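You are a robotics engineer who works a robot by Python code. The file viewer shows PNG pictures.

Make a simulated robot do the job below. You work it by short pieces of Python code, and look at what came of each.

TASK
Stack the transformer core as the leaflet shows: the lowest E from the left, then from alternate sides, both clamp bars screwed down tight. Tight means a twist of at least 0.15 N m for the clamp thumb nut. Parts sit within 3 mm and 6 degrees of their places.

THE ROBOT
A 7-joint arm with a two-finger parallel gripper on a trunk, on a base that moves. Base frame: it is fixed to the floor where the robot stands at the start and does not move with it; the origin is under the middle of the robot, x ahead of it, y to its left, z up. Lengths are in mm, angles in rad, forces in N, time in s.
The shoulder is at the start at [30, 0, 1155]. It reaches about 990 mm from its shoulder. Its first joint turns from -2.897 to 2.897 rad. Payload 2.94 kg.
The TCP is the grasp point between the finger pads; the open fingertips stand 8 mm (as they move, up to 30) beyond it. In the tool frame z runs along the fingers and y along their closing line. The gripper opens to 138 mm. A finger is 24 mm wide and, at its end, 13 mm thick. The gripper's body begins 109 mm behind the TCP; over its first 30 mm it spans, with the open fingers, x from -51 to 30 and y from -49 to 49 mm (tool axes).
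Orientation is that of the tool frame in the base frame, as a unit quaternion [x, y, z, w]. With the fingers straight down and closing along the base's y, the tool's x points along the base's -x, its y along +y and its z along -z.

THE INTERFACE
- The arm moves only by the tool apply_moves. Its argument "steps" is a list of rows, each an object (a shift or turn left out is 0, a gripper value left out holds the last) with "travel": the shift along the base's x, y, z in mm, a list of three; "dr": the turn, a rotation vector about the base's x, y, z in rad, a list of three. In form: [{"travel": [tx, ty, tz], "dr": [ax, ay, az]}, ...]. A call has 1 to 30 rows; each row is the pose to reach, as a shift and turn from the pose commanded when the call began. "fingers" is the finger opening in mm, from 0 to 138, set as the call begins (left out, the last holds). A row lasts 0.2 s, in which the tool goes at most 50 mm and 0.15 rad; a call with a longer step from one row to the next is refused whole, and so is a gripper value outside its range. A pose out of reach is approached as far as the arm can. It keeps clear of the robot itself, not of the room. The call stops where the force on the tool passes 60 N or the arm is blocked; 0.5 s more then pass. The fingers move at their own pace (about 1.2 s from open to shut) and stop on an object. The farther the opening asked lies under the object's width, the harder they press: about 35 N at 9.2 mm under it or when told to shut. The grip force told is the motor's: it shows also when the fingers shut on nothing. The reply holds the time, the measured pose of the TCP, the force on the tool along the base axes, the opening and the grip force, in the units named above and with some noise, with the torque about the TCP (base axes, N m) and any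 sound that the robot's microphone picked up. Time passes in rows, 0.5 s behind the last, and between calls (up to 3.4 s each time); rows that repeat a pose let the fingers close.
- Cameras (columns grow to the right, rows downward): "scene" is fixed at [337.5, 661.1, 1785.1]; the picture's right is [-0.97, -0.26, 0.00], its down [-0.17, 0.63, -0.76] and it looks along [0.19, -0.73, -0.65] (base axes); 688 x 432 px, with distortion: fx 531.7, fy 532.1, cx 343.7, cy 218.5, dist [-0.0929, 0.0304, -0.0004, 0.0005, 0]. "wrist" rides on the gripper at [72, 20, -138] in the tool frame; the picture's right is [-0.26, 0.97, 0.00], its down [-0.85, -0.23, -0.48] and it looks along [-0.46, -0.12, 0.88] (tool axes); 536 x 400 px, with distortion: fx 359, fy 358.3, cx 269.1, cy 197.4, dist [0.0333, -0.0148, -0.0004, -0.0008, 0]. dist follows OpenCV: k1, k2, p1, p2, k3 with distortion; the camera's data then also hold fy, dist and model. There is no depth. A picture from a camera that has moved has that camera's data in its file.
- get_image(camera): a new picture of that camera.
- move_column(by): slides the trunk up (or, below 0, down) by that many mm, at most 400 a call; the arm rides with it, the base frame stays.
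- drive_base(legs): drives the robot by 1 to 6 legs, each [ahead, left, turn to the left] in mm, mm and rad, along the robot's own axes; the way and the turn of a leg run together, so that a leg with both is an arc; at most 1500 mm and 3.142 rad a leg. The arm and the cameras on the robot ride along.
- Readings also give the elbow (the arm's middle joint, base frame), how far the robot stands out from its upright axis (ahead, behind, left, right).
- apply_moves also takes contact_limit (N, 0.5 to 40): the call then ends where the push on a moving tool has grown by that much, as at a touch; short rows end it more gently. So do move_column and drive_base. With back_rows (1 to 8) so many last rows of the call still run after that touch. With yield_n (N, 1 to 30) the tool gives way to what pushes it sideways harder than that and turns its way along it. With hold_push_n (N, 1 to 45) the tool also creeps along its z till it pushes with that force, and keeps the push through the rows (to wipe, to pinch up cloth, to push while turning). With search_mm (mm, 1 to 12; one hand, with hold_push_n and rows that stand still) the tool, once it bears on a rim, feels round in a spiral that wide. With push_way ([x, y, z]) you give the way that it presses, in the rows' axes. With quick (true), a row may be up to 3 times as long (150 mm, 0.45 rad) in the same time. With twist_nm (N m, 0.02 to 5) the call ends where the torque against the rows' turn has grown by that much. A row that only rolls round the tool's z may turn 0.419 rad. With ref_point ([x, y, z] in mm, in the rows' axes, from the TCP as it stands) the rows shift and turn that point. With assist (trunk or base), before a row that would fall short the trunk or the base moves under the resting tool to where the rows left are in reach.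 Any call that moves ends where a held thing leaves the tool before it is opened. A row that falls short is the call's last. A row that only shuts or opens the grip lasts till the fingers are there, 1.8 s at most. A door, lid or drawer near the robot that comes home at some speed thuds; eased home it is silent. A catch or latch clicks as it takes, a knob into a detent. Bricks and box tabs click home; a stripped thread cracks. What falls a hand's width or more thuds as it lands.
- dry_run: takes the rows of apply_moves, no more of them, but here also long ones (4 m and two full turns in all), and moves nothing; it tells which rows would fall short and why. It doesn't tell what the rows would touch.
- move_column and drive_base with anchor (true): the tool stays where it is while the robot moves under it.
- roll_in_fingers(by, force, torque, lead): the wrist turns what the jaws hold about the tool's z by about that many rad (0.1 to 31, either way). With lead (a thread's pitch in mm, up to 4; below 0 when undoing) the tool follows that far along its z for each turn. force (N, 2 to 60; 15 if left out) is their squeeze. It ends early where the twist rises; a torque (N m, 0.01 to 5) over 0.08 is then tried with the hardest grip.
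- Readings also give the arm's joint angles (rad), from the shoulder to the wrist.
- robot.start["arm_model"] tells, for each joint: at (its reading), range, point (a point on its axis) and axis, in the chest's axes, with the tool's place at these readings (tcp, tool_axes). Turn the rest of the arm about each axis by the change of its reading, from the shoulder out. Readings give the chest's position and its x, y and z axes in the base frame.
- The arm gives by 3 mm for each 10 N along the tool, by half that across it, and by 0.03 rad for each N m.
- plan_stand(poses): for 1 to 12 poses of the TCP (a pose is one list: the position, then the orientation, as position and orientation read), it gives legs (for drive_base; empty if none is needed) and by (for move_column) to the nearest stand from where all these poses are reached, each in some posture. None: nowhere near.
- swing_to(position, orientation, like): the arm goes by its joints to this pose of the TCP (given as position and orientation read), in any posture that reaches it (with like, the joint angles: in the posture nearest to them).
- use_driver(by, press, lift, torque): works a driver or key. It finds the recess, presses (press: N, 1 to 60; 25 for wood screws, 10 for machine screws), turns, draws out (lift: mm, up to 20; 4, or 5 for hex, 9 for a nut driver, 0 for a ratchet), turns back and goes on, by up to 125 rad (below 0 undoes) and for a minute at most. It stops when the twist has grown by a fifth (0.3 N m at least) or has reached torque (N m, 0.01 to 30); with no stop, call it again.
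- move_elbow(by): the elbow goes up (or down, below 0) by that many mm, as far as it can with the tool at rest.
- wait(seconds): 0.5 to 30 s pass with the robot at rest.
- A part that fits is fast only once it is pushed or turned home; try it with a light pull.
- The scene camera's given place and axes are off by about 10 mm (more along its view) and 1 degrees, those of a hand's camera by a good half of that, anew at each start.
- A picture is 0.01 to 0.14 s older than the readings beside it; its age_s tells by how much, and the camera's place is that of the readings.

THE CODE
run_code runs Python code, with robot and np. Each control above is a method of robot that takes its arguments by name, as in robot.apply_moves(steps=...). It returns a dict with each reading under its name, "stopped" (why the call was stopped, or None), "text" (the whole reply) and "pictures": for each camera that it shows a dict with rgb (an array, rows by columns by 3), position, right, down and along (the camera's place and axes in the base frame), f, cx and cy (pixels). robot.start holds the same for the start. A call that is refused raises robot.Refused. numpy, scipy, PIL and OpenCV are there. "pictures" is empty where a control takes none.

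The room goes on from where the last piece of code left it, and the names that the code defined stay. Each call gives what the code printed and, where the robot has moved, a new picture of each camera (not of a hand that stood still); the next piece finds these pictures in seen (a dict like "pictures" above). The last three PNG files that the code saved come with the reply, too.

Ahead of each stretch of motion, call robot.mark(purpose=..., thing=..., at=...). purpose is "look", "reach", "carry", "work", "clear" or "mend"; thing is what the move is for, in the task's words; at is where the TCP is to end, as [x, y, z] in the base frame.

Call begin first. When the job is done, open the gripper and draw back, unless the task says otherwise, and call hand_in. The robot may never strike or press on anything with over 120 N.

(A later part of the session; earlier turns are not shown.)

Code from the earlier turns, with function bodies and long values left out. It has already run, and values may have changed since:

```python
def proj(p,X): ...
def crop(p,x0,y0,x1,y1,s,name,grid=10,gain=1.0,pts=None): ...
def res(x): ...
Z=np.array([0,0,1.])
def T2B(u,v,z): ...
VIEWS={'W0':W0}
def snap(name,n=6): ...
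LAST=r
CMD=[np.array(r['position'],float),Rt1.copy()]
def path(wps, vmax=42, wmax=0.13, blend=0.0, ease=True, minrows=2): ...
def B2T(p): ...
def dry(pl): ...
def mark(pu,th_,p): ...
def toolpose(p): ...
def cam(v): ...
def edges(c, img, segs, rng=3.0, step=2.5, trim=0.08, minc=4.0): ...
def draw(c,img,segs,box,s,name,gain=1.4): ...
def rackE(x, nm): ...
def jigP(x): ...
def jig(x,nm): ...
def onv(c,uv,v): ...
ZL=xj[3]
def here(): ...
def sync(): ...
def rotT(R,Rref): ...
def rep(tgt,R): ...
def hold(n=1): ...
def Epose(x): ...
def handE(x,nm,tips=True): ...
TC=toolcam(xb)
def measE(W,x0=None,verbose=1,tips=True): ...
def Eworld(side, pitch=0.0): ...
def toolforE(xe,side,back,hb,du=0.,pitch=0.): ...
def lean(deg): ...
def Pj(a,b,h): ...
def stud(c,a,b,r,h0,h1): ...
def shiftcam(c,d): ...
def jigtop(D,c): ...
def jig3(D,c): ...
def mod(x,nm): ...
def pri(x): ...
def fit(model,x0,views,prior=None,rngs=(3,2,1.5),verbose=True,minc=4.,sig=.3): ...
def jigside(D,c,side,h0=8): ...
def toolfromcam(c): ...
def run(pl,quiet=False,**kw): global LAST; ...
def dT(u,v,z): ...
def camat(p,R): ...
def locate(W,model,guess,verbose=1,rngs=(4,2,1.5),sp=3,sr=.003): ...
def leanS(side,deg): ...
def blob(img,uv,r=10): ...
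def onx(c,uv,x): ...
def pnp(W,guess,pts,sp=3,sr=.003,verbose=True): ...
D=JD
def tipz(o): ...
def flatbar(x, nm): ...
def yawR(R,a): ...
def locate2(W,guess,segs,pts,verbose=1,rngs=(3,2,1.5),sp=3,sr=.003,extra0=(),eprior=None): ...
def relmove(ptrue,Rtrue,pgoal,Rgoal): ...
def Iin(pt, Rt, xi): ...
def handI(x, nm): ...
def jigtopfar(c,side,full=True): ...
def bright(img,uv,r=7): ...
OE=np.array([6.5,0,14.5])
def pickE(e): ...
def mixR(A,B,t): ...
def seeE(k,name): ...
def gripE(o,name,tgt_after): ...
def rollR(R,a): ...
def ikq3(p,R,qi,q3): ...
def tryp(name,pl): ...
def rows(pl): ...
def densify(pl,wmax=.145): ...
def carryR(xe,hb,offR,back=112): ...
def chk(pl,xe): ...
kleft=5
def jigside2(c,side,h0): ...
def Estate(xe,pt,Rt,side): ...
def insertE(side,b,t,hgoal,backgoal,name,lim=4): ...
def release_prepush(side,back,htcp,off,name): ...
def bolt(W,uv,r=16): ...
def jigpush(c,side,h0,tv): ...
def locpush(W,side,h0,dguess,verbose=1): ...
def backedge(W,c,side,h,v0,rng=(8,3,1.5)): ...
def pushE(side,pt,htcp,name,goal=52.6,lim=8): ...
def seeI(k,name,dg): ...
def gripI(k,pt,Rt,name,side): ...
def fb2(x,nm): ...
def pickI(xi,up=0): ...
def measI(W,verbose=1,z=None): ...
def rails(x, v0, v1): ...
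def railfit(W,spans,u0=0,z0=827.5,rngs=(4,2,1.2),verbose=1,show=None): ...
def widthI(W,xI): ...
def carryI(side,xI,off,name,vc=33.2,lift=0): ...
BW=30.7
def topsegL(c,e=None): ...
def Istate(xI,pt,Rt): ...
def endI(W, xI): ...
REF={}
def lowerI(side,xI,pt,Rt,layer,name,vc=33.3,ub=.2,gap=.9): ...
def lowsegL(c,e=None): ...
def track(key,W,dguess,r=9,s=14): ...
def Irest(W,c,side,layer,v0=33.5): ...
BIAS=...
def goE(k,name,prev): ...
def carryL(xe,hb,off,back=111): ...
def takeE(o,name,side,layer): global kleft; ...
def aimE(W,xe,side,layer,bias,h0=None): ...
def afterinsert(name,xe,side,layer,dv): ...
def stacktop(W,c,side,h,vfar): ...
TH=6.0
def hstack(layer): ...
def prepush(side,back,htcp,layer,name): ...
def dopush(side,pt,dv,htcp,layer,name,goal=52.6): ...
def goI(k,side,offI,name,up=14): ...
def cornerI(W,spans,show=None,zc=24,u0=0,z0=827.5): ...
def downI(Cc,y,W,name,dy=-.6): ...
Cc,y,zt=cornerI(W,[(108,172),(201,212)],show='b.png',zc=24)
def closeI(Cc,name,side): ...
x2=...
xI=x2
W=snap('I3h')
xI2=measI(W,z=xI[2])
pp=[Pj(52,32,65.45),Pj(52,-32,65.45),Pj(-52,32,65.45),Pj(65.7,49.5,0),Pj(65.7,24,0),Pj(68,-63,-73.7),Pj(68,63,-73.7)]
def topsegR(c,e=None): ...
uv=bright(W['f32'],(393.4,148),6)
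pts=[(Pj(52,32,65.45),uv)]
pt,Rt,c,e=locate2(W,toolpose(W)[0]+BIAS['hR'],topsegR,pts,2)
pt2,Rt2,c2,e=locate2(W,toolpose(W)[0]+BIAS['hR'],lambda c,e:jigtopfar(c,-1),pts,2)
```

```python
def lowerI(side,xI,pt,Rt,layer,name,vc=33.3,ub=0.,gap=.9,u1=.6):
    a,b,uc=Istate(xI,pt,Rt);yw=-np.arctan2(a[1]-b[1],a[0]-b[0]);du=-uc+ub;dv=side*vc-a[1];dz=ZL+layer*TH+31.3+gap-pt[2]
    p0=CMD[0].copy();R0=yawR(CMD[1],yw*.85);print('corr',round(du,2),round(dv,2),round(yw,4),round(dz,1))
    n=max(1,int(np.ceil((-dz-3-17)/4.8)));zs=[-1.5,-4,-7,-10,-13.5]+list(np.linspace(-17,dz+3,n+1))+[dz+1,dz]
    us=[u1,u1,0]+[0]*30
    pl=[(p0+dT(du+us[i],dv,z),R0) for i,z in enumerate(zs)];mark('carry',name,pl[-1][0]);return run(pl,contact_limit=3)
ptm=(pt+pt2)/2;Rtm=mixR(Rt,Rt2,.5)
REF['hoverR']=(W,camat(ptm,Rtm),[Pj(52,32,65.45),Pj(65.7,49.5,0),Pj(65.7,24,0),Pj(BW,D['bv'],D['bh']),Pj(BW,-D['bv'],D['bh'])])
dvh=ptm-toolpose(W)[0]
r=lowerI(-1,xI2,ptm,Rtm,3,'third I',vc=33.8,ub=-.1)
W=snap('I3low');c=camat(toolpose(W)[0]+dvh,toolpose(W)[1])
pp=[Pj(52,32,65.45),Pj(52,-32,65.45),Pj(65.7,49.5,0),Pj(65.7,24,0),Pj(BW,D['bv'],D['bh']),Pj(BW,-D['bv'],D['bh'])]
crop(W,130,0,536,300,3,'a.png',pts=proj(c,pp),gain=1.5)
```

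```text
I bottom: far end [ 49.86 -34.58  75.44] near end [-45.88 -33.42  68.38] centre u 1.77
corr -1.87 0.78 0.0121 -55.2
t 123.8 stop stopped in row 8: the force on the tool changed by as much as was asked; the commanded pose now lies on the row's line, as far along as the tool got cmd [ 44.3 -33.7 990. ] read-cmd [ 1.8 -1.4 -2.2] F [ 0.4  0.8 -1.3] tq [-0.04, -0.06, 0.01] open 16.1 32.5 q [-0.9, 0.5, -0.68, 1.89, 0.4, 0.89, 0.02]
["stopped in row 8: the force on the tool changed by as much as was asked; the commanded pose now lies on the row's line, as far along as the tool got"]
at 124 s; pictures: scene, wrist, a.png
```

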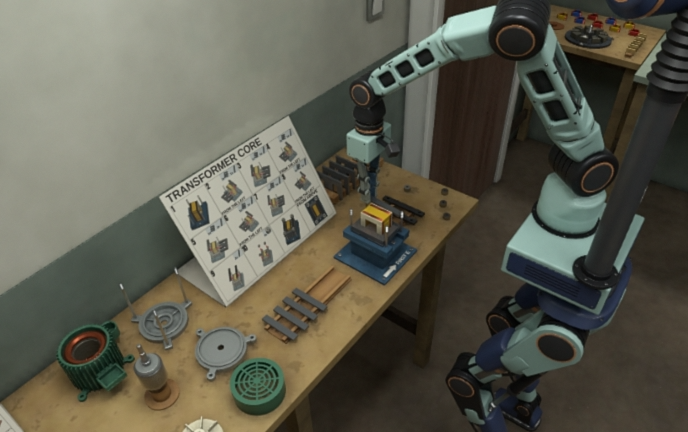

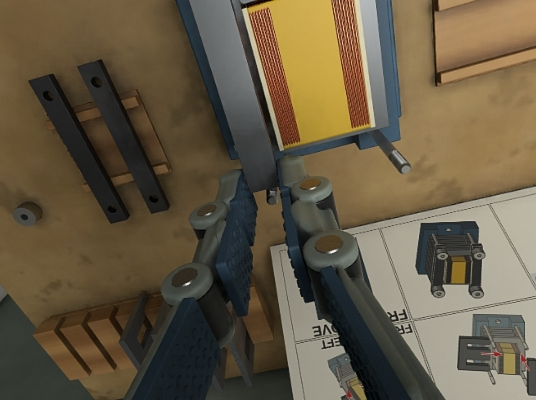

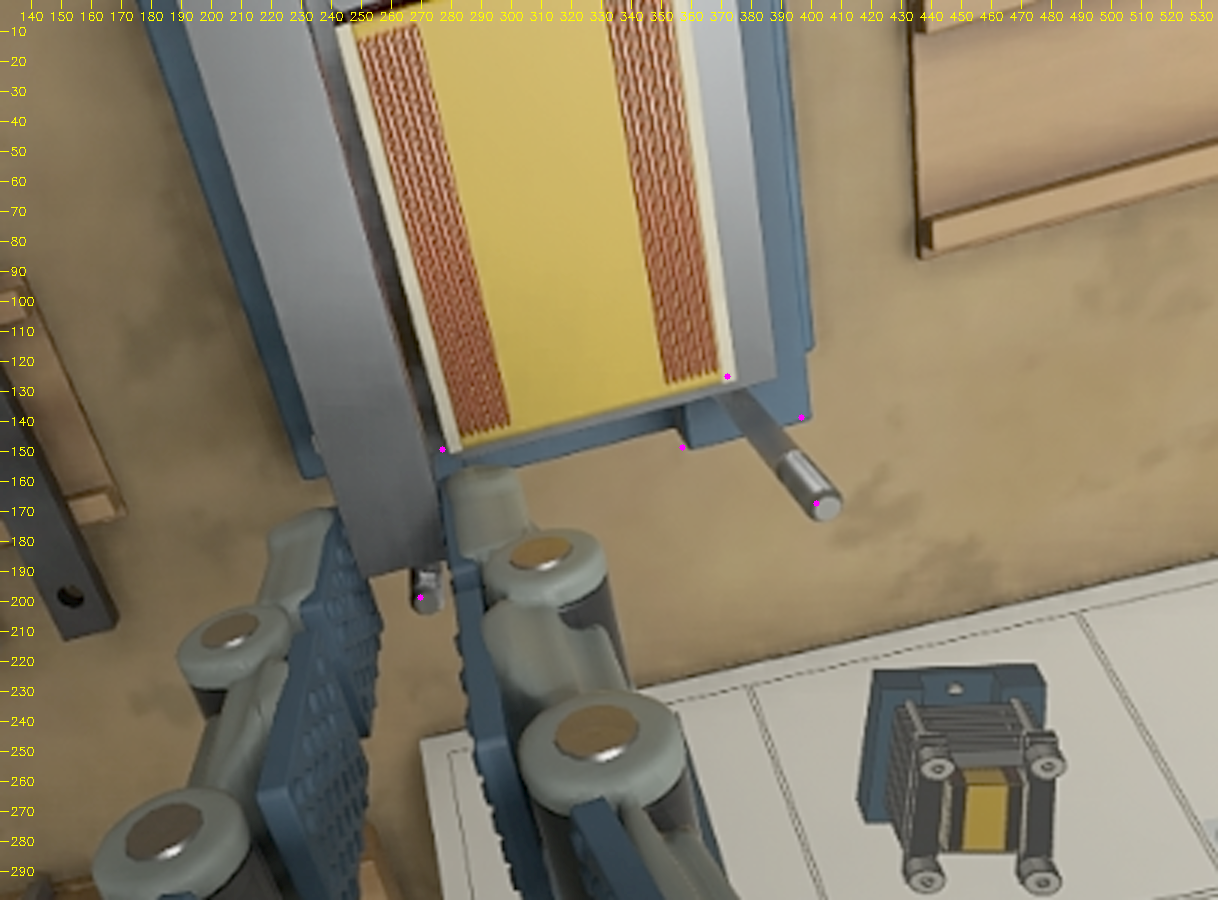

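```python
def lowsegR(c,e=None):
    P=Pj;bv,bh=D['bv'],D['bh']
    return [(P(-BW,-bv,bh),P(BW,-bv,bh),.05,.95),(P(-BW,bv,bh),P(BW,bv,bh),.15,.95),(P(65.7,24,0),P(65.7,49.5,0),.55,.9),(P(0,49.5,0),P(65.7,49.5,0))]+stud(c,52,32,2.92,25,44)
xI3=measI(W,z=xI[2]);print(xI3.round(4))
uv1=bright(W['f32'],(405,168.5),6);uv2=bright(W['f32'],(272,199.5),5);print(uv1,uv2)
pts=[(Pj(52,32,65.45),uv1),(Pj(52,-32,65.45),uv2),(Pj(65.7,49.5,0),(399.7,138.7)),(Pj(65.7,24,0),(359.5,149.2)),(Pj(BW,D['bv'],D['bh']),(374.7,126.3)),(Pj(BW,-D['bv'],D['bh']),(278.7,150.6)),(Pj(-BW,-D['bv'],D['bh']),(241,9))]
pt,Rt,c,e=locate2(W,toolpose(W)[0]+dvh,lowsegR,pts,2)
a,b,uc=Istate(xI3,pt,Rt)
draw(c,W['rgb'],lowsegR(c),(200,0,440,220),5,'a.png')
```

```text
I 136 med|r| 0.14 
[-4.42800e-01 -2.78400e-01  2.39486e+01  6.70000e-03 -7.94000e-02]
[405.54602101 168.59384169] [274.23058541 201.56336968]
loc 150 med|r| 0.18 {0: 0.04, 1: -0.12, 2: -0.64, 3: 0.95, 4: -0.13, 5: -0.24}
pts [[-0.4, -0.2], [-1.6, -0.9], [-0.2, 0.5], [0.0, 0.1], [0.5, -0.1], [1.0, 0.5], [-0.2, 0.4]]
tool [ 45.88 -33.77 987.46] off [ 1.54 -0.06 -2.52] rot [ 0.0001 -0.0007 -0.0053] vs reading [-0.52  0.88 -0.7 ] [ 0.0001 -0.0007 -0.0053]
I bottom: far end [ 46.88 -34.06  56.6 ] near end [-48.8  -33.87  48.73] centre u -1.21
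at 124 s; pictures: a.png
```

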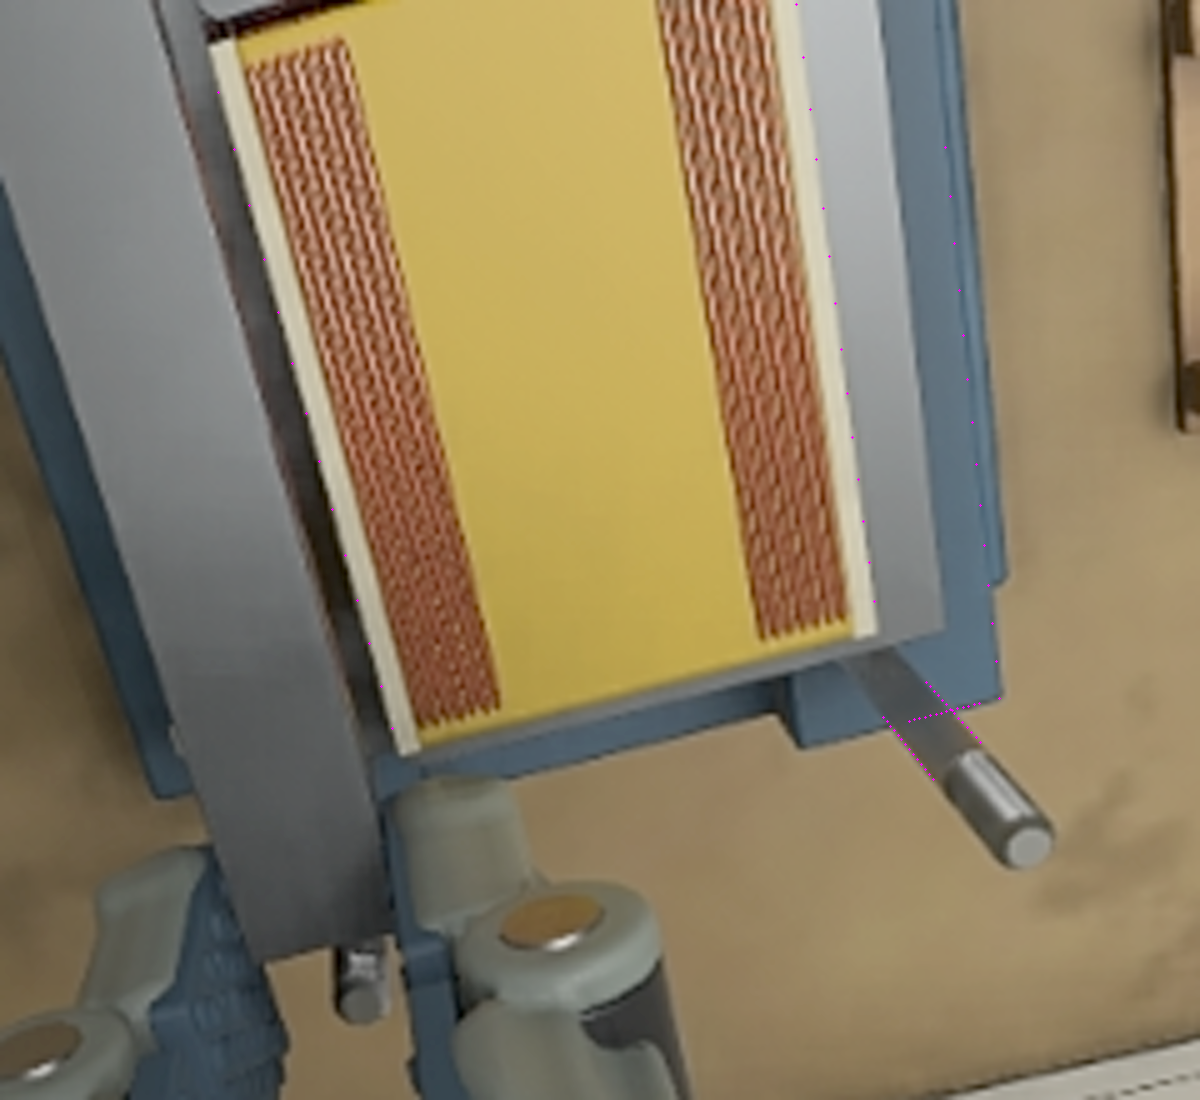

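```python
def lower2(side,xI,pt,Rt,layer,name,vc,ub=0.,gap=.9):
    a,b,uc=Istate(xI,pt,Rt);yw=-np.arctan2(a[1]-b[1],a[0]-b[0]);du=-uc+ub;dv=side*vc-a[1];dz=ZL+layer*TH+31.3+gap-pt[2]
    p0=CMD[0].copy();R0=yawR(CMD[1],yw*.85);print('corr',round(du,2),round(dv,2),round(yw,4),round(dz,1))
    n=max(1,int(np.ceil((-dz-3-4)/4.8)));zs=[-1]+list(np.linspace(-4,dz+3,n+1))+[dz+1,dz]
    pl=[(p0+dT(du,dv,z),R0) for i,z in enumerate(zs)];mark('carry',name,pl[-1][0]);return run(pl,contact_limit=3)
dvl=pt-toolpose(W)[0]
REF['midR']=(W,c,[p[0] for p in pts[:6]])
r=lower2(-1,xI3,pt,Rt,3,'third I',33.8,ub=.1)
W=snap('I3low2');c=camat(toolpose(W)[0]+dvl,toolpose(W)[1])
crop(W,130,0,536,300,3,'a.png',pts=proj(c,pp),gain=1.5)
```

```text
I bottom: far end [ 46.88 -34.06  56.6 ] near end [-48.8  -33.87  48.73] centre u -1.21
corr 1.31 0.26 0.0021 -36.3
t 126.4 stop None cmd [ 45.6 -33.4 953.7] read-cmd [ 1.1 -1.5 -2. ] F [ 0.  0. -1.] tq [-0.01, -0.01, -0.02] open 16.1 32.3 q [-0.86, 0.56, -0.63, 1.91, 0.45, 0.81, -0.01]
at 126 s; pictures: scene, wrist, a.png
```

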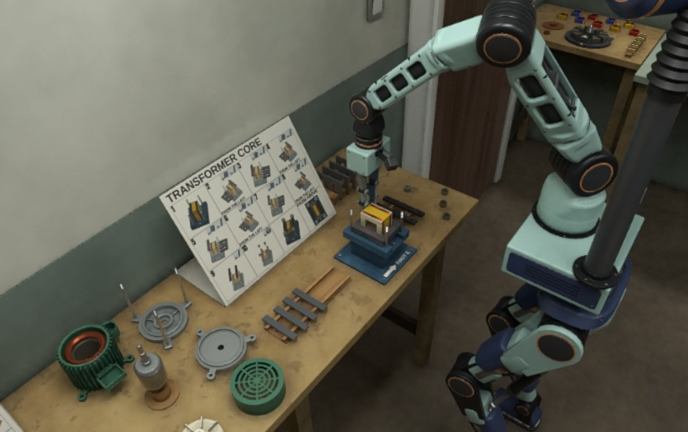

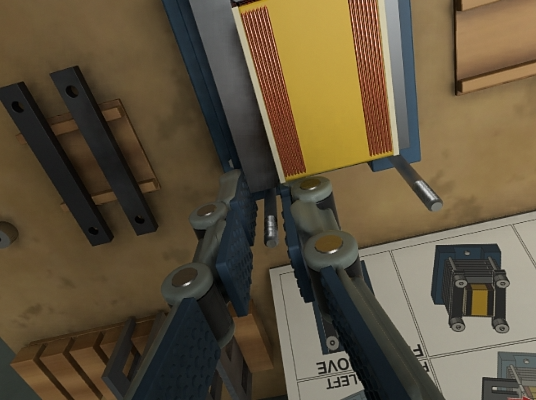

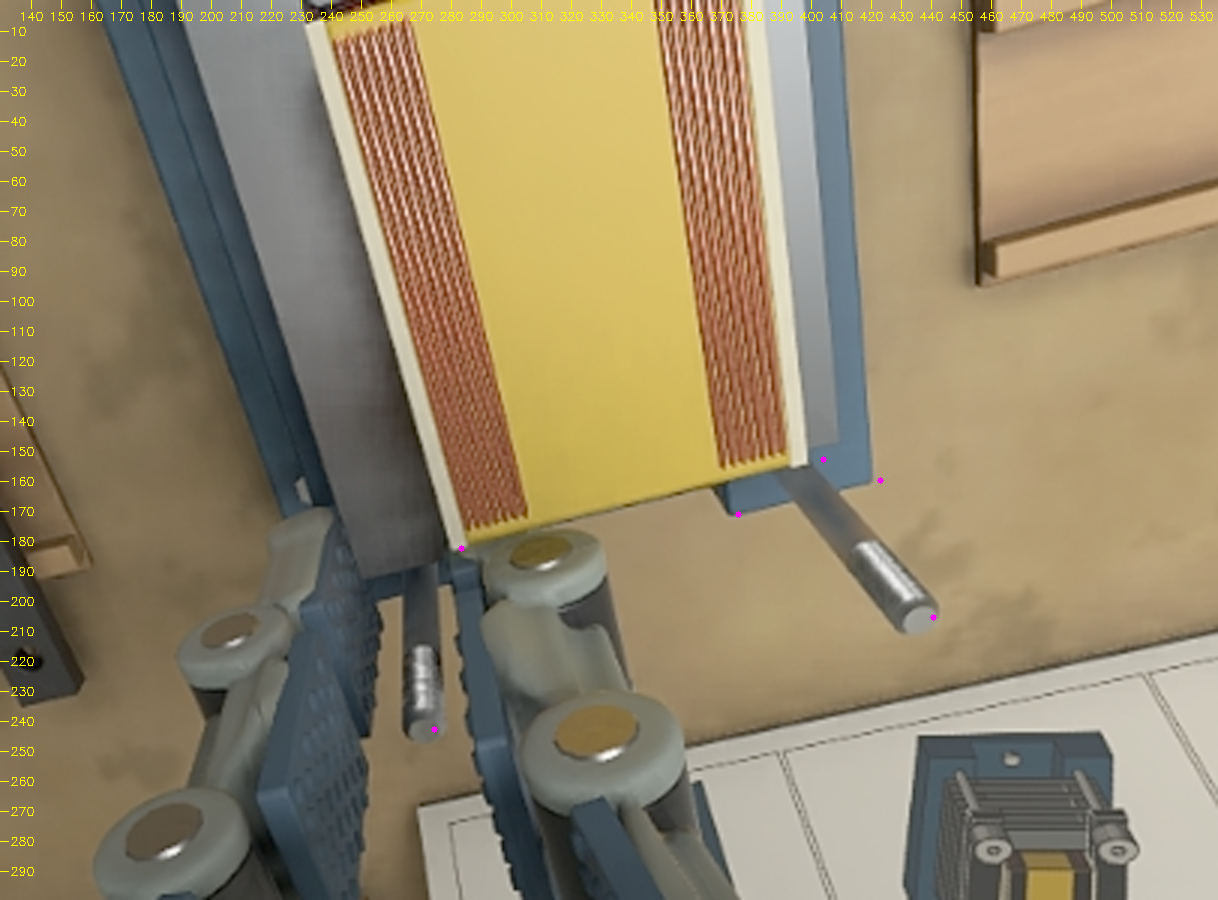

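```python
uv1=bright(W['f32'],(435.5,206),6);print(uv1)
bv,bh=D['bv'],D['bh']
pts=[(Pj(52,32,65.45),uv1),(Pj(52,-32,65.45),(270.8,243)),(Pj(65.7,49.5,0),(420,160.3)),(Pj(65.7,24,0),(372.3,171.3)),(Pj(BW,bv,bh),(398.5,154.5)),(Pj(BW,-bv,bh),(279.7,183.3)),(Pj(-BW,-bv,bh),(230.5,7.3))]
def lowsegR(c,e=None):
    P=Pj;bv,bh=D['bv'],D['bh']
    return [(P(-BW,-bv,bh),P(BW,-bv,bh),.05,.95),(P(-BW,bv,bh),P(BW,bv,bh),.15,.95),(P(65.7,24,0),P(65.7,49.5,0),.75,.95),(P(10,49.5,0),P(65.7,49.5,0))]+stud(c,52,32,2.92,25,44)
pt,Rt,c,e=locate2(W,toolpose(W)[0]+dvl,lowsegR,pts,2)
a,b,uc=Istate(xI3,pt,Rt);print('tip h',pt[2]-31.2-ZL)
REF['lowR']=(W,c,[p[0] for p in pts[:6]]);dvl=pt-toolpose(W)[0]
```

```text
[436.69656409 206.74506421]
loc 180 med|r| 0.19 {0: 0.14, 1: -0.29, 2: -0.14, 3: 0.61, 4: 0.06, 5: 0.03}
pts [[-0.9, -0.4], [0.0, -0.2], [0.1, 0.2], [0.9, 0.4], [0.6, -0.4], [0.2, -0.3], [0.1, 0.4]]
tool [ 47.21 -32.71 951.02] off [ 1.57  0.74 -2.63] rot [-0.0055  0.0003 -0.0021] vs reading [-0.98  2.32  0.4 ] [-0.0045 -0.0005  0.0006]
I bottom: far end [ 48.19 -33.16  20.16] near end [-47.5  -33.48  12.39] centre u 0.1
tip h 18.886325822836284
at 126 s; pictures: none, as the robot has not moved
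```

```python
run([(CMD[0]+dT(0,-1.0,0),CMD[1])],quiet=True)
W=snap('I3low3',4);pts=track('lowR',W,dvl);pt,Rt,c,e=locate2(W,toolpose(W)[0]+dvl,lowsegR,pts,1);a,b,uc=Istate(xI3,pt,Rt)
if abs(a[1])>33.5:
    mark('clear','third I',CMD[0]+.7*Z)
    run([(CMD[0]+.7*Z,CMD[1])],fingers=23)
    W=snap('I3r');pts=track('lowR',W,dvl);pt,Rt,c,e=locate2(W,toolpose(W)[0]+dvl,lowsegR,pts,1)
    y,sg=Irest(W,c,-1,3,34);draw(c,W['rgb'],sg,(150,0,400,230),4,'a.png',gain=1.6)
```

```text
loc 180 med|r| 0.09 
pts [[-0.1, -0.1], [0.2, -0.2], [0.3, 0.1], [0.2, 0.0], [-0.1, 0.1], [0.1, 0.0]]
tool [ 46.65 -33.05 951.05] off [ 1.    1.39 -2.61] rot [-0.0083  0.0017 -0.0035] vs reading [-0.18  2.53 -1.62] [-0.008   0.0018 -0.0003]
I bottom: far end [ 47.57 -33.59  20.19] near end [-48.12 -33.8   12.56] centre u -0.51
t 127.4 stop None cmd [ 45.6 -34.4 954.4] read-cmd [ 2.4 -1.2 -2.9] F [-0.1  0.2  1.1] tq [0.03, -0.03, -0.03] open 23.1 0.0 q [-0.86, 0.56, -0.63, 1.92, 0.45, 0.81, -0.02]
loc 179 med|r| 0.1 
pts [[-0.0, -0.1], [0.4, -0.3], [0.1, 0.2], [0.4, 0.0], [-0.1, 0.1], [0.1, 0.1]]
tool [ 46.84 -34.4  951.67] off [ 1.2   0.04 -2.69] rot [-0.0071  0.002  -0.0036] vs reading [ 0.06  0.47 -0.78] [-0.0085  0.0009  0.0016]
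I 63 med|r| 0.04 {1: -0.0, 2: 0.0}
I rests at [-2.0000e-01 -3.3511e+01  1.0000e-03]
at 127 s; pictures: scene, wrist, a.png
```

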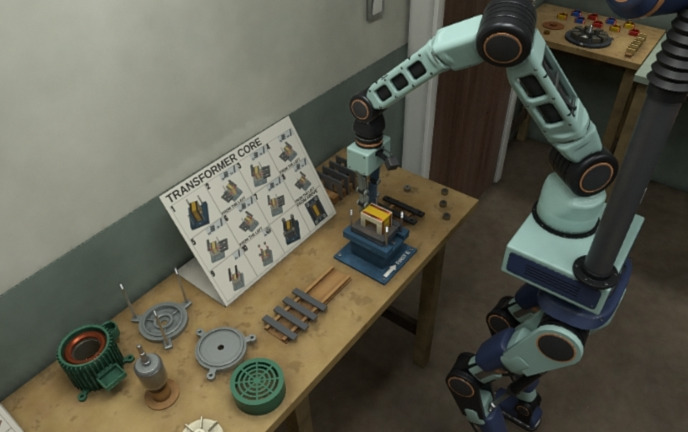

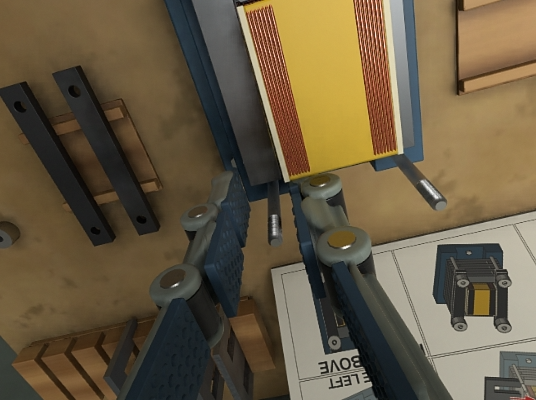

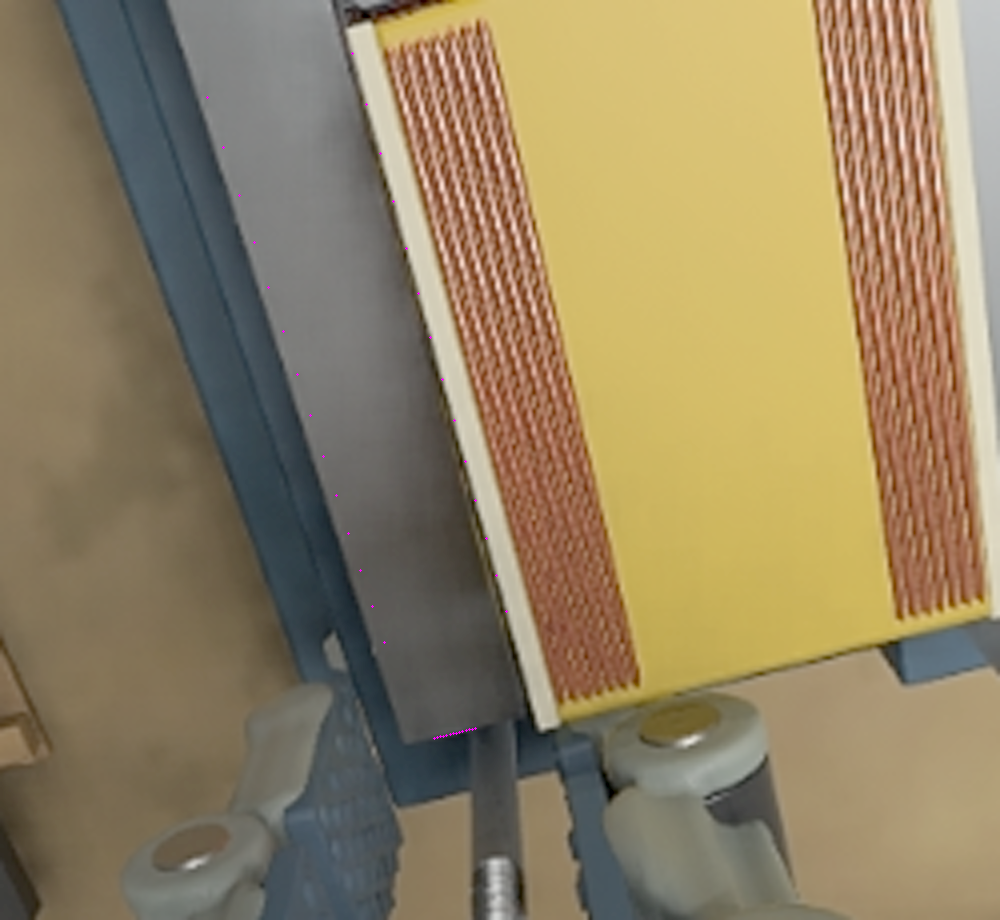

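```python
def Irest(W,c,side,layer,v0=33.5):
    mdl=lambda y,nm:[s[:2]+t for s,t in zip(flatbar(np.r_[y[0],y[1],ZL+layer*TH,y[2],96,15.65],0),[(.2,.85) if side<0 else None,(.2,.85) if side>0 else None,None,(.15,.5)]) if t]
    y=fit(mdl,[0,side*v0,0],[('I',c,W['f32'])],rngs=(4,2,1.5),minc=3,verbose=2);print('I rests at',y.round(3));return y,mdl(y,0)
y,sg=Irest(W,c,-1,3,34.2);draw(c,W['rgb'],sg,(150,0,400,230),4,'b.png',gain=1.6)
if abs(y[0])<1.2 and abs(y[1]+34)<1.5:
    goE(3,'fourth E','third I');o=seeE(3,'E4a')
```

```text
I 62 med|r| 0.05 {0: 0.01, 1: 0.0}
I rests at [-1.940e-01 -3.469e+01 -1.000e-02]
t 132.2 stop None cmd [ 249.9 -229.3  891.6] read-cmd [-0.2 -0.7 -0.7] F [0.5 0.2 0.1] tq [0.01, -0.03, 0.0] open 112.1 0.0 q [0.15, 1.31, -0.51, 0.85, 1.2, 1.58, 0.84]
E4a 159 med|r| 0.06 
E in tool [ 7.73 -1.34 12.52] yaw 0.0002 E by reading [ 248.62 -214.19  885.75] tool rot [ 0.0021 -0.0028  0.0055]
at 132 s; pictures: scene, wrist, b.png, a.png
```

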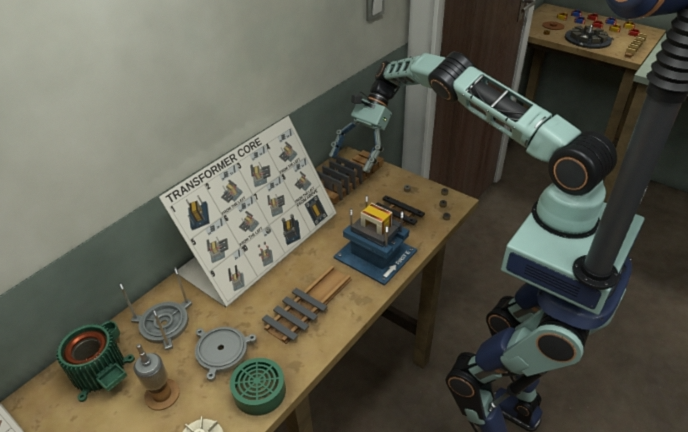

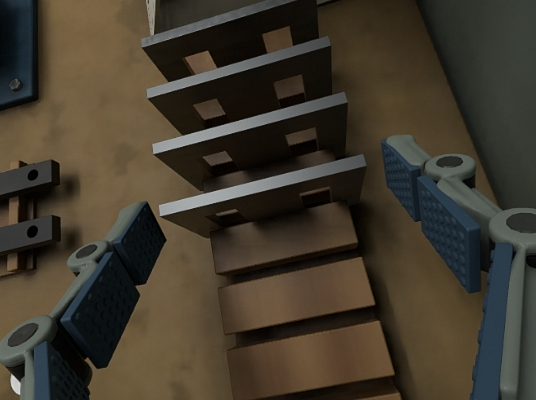

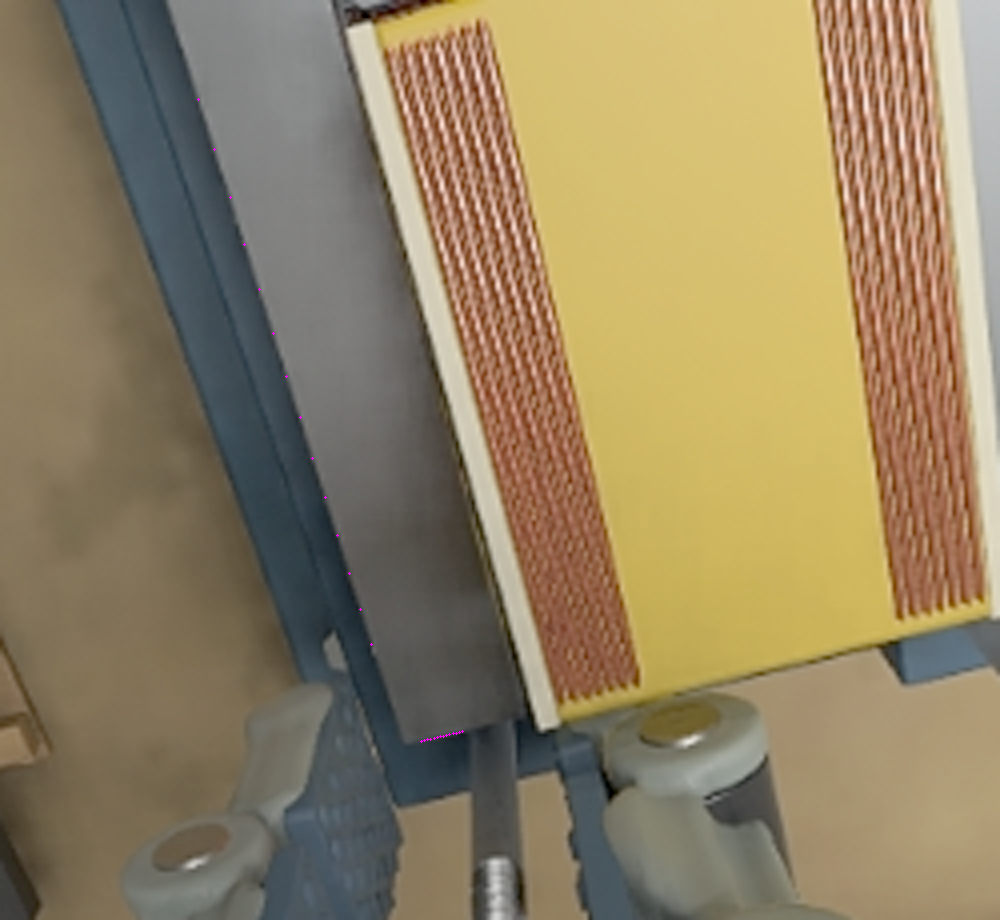

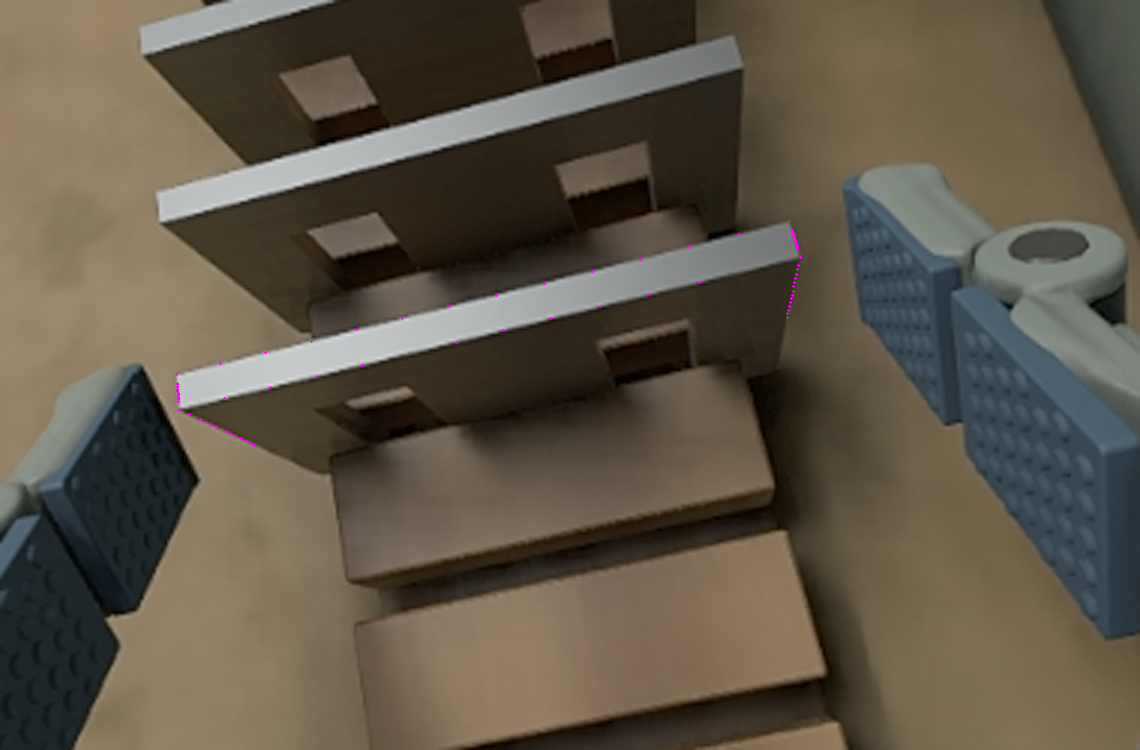

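```python
print(OE)
def takeE(o,name,side,layer,back=112):
    global kleft
    gripE(o,name,T2B(0,side*125,ZL+layer*TH+8));kleft=7-layer
    W=snap(name+'b');xe=measE(W,np.r_[o[0],-.3,o[2],0,0,0]);print(xe.round(4))
    hb=(layer-1)*TH+(3.2 if layer<7 else 2.2)
    pl,tgt=(carryL(xe,hb,BIAS['L'],back+12) if side>0 else carryR(xe,hb,BIAS['R']+dT(0,-1,1),back+12))
    pl=pl+[(tgt+dT(0,-side*d,0),pl[-1][1]) for d in(5.5,9.5,12)];chk(pl,xe);dry(pl)
    return xe,pl
xe,pl=takeE(o,'fourth E',-1,4)
for p,R in pl[-9:]: print(B2T(p).round(1))
```

```text
[ 6.5  0.  14.5]
t 133.5 stop None cmd [ 248.6 -229.8  893.8] read-cmd [ 0.4  0.  -0.2] F [ 0.5 -0.4 -0.2] tq [0.01, 0.01, 0.02] open 96.1 33.4 q [0.14, 1.3, -0.51, 0.86, 1.19, 1.58, 0.84]
['mean force: [-0.05, -0.18, 0.21]']
t 134.7 stop None cmd [ 248.6 -229.8  925.8] read-cmd [ 1.4  1.3 -0.1] F [ 0.6 -0.7 -2.4] tq [-0.03, 0.01, 0.01] open 96.1 33.7 q [0.14, 1.23, -0.51, 0.89, 1.18, 1.61, 0.86]
E 234 med|r| 0.11 
[ 6.41730e+00 -2.79900e-01  1.46791e+01  1.30000e-03  8.00000e-03
  2.90000e-03]
clear of jig 10.5 of rack 32.3
every row is in reach
[  10.2 -149.7  976.6]
[   4.6 -141.3  972.8]
[   1.7 -135.2  965.6]
[-1.000e-01 -1.309e+02  9.550e+02]
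[-8.000e-01 -1.284e+02  9.461e+02]
[-9.000e-01 -1.273e+02  9.416e+02]
[-9.000e-01 -1.218e+02  9.416e+02]
[-9.000e-01 -1.178e+02  9.416e+02]
[-9.000e-01 -1.153e+02  9.416e+02]
at 135 s; pictures: scene, wrist
```

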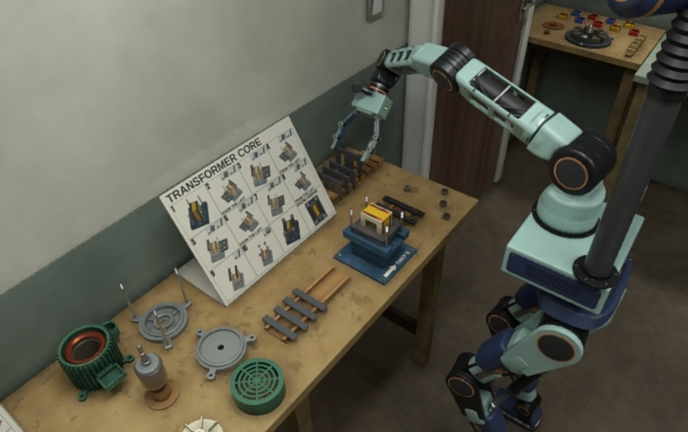

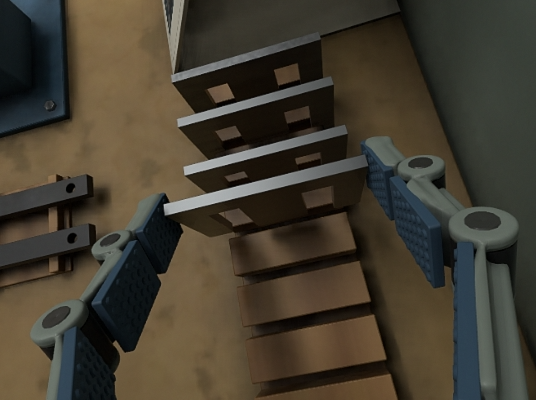

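```python
mark('carry','fourth E',pl[-1][0]);run(pl);W=snap('E4c')
pt,Rt,c,b,t=aimE(W,xe,-1,4,BIAS['R'])
print('stack',stacktop(W,c,-1,18.5,0) if 0 else '')
```

```text
t 140.7 stop None cmd [-9.000e-01 -1.153e+02  9.416e+02] read-cmd [ 1.6 -0.5 -0.9] F [-0.6  0.2 -1.7] tq [-0.06, 0.01, -0.01] open 96.1 33.5 q [0.17, 0.56, -0.14, 2.16, 1.03, 1.02, -2.7]
bolts [[352.1, 45.4], [154.8, 99.7]]
loc 173 med|r| 0.15 {0: -0.21, 1: 0.05, 2: -0.15, 3: 0.15, 4: 0.01, 5: -0.18, 6: -0.14, 7: -0.49, 8: 0.04, 9: 0.06, 10: 0.18, 11: -0.06}
tool [ 3.1000e-01 -1.1709e+02  9.3910e+02] off [ 1.23 -1.77 -2.53] rot [-0.0005 -0.0015  0.0037] vs reading [ 0.21 -3.53 -2.83] [-0.0016 -0.0031  0.0012]
bolt res [[0.4, -3.2], [-0.1, -1.2]]
E back [   0.73 -111.28   20.37] tip [  0.5  -47.28  20.34] tip corners h 20.27 20.41 rot [-0.0005 -0.0015  0.0037]
E back [   0.49 -111.28   20.33] tip [  0.53 -47.28  20.43] tip corners h 20.24 20.61 rot [ 0.0015 -0.0038 -0.0007]
stack
at 141 s; pictures: scene, wrist, a.png
```

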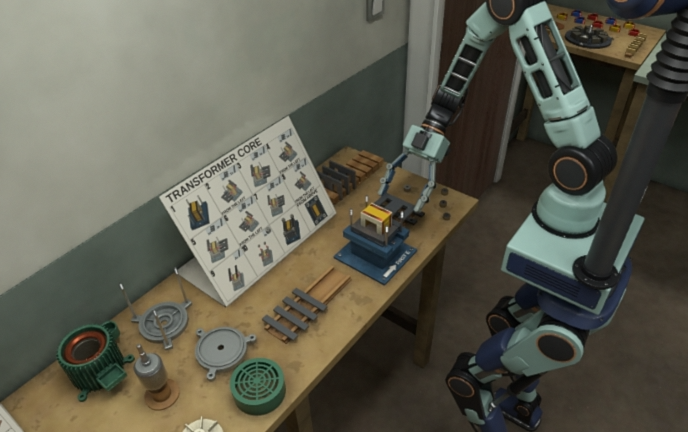

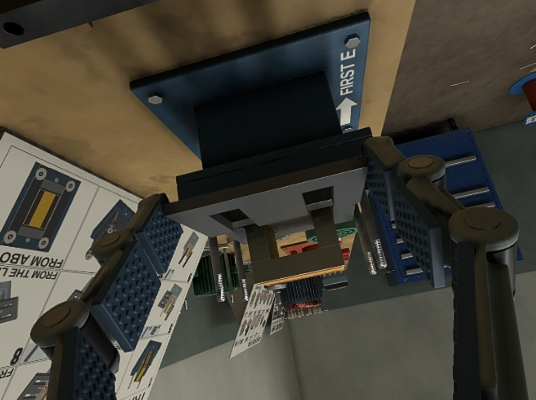

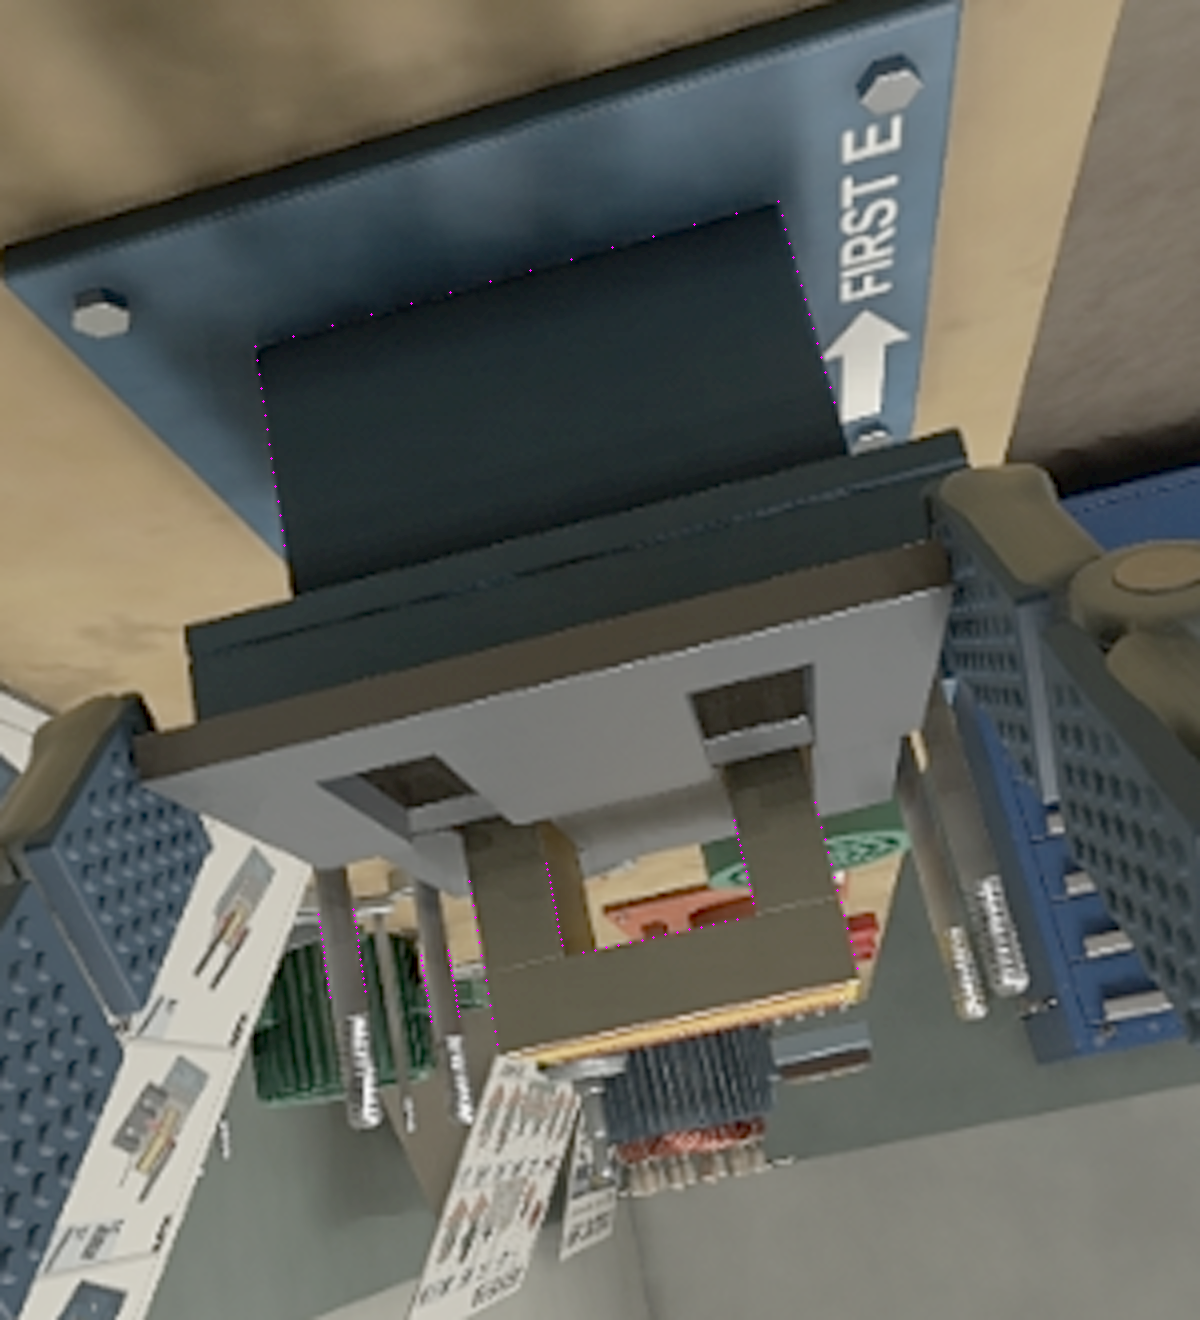

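```python
print('stack top',stacktop(W,c,-1,18.5,39))
dv=pt-toolpose(W)[0]
r=insertE(-1,b,t,hstack(4)+1.6,60,'fourth E')
pt,Rt,b,t=afterinsert('E4d',xe,-1,4,dv)
```

```text
stack top 18.39
t 143.5 stop None cmd [ -1.4 -64.  941.4] read-cmd [ 0.2 -0.4  0.9] F [ 0.5 -0.6 -2. ] tq [-0.02, 0.0, -0.01] open 96.1 33.5 q [0.1, 0.55, -0.07, 2.2, 1.12, 0.94, -2.68]
loc 198 med|r| 0.2 
tool [-2.8000e-01 -6.5750e+01  9.3885e+02] off [ 1.15 -1.71 -2.58] rot [ 0.0018 -0.0098  0.0031] vs reading [ 0.   -1.94 -2.69] [-0.001  -0.0028  0.0004]
E back [  0.29 -59.9   20.15] tip [ 0.09  4.1  20.26] tip corners h 19.79 20.73 rot [ 0.0018 -0.0098  0.0031]
at 144 s; pictures: scene, wrist, a.png
```

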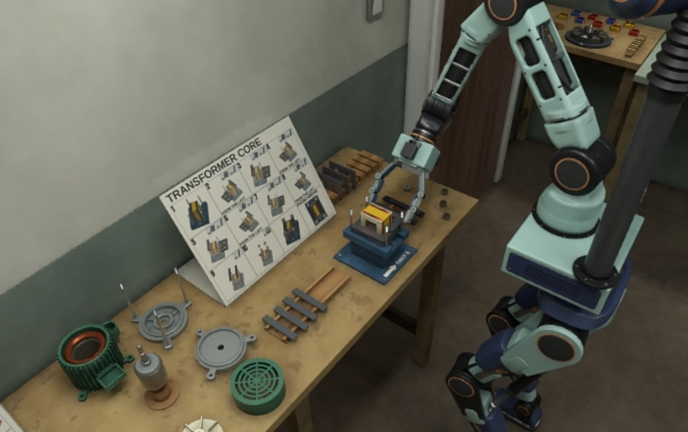

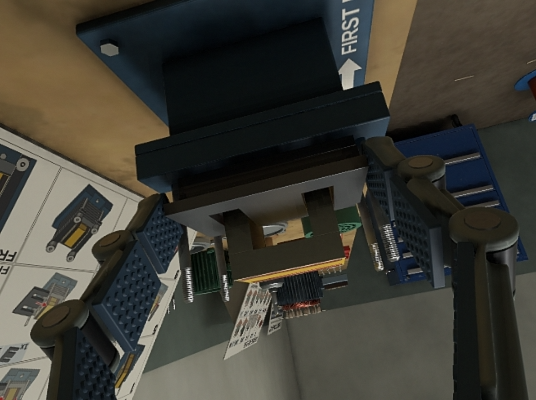

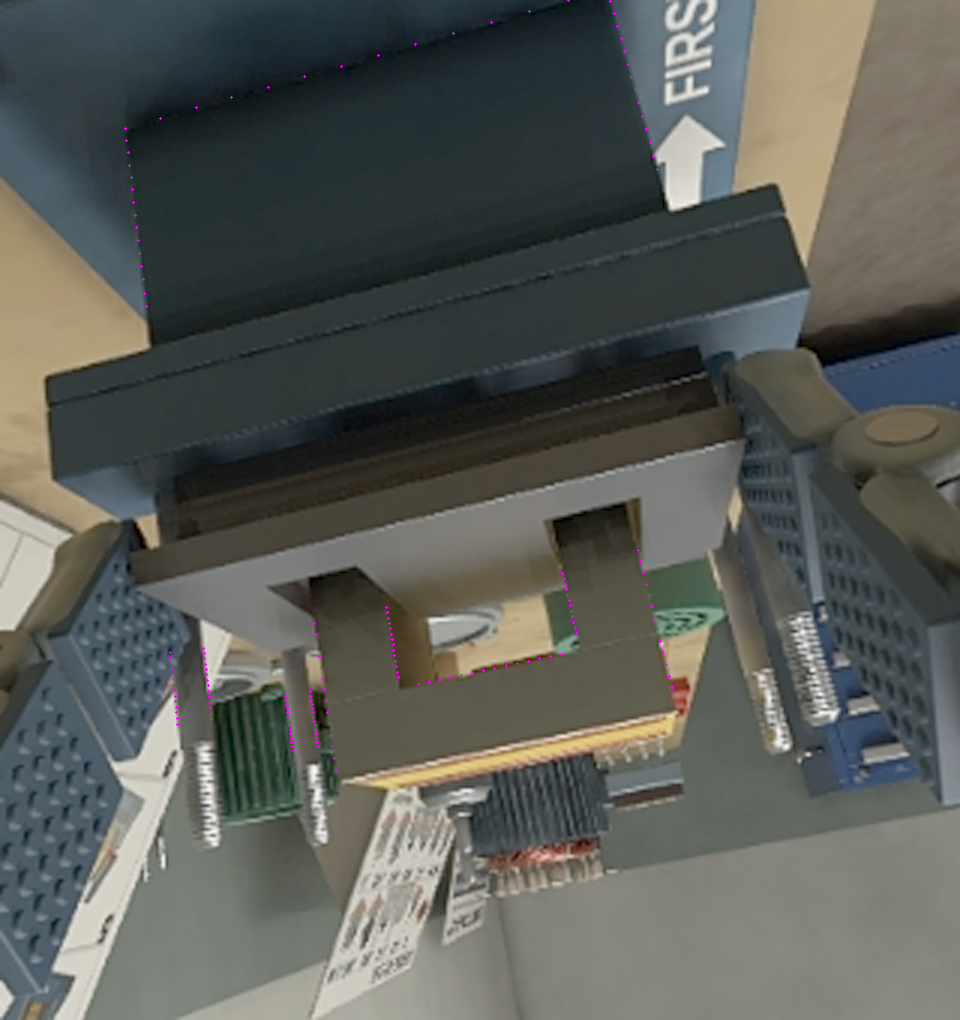

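```python
pt,dv_=prepush(-1,59.9,46.0,4,'fourth E')
```

```text
t 146.6 stop None cmd [-4.000e-01 -7.860e+01  9.483e+02] read-cmd [-1.4 -1.   1.2] F [ 0.4 -0.1 -1.2] tq [-0.03, 0.0, 0.01] open 40.2 0.1 q [-0.65, 0.39, -0.41, 2.13, 0.24, 0.67, -1.47]
bolts [[362.1, 124.3], [185.0, 171.4]]
loc 163 med|r| 0.12 
pts [[-0.1, -0.1], [0.1, -0.1]]
tool [-4.5000e-01 -7.9150e+01  9.4722e+02] off [-0.05 -0.55 -1.11] rot [ 0.0012 -0.0029 -0.0017] vs reading [-0.08  0.35 -0.2 ] [ 0.0068 -0.0016  0.0005]
h tcp 46.29
at 147 s; pictures: scene, wrist, a.png
```

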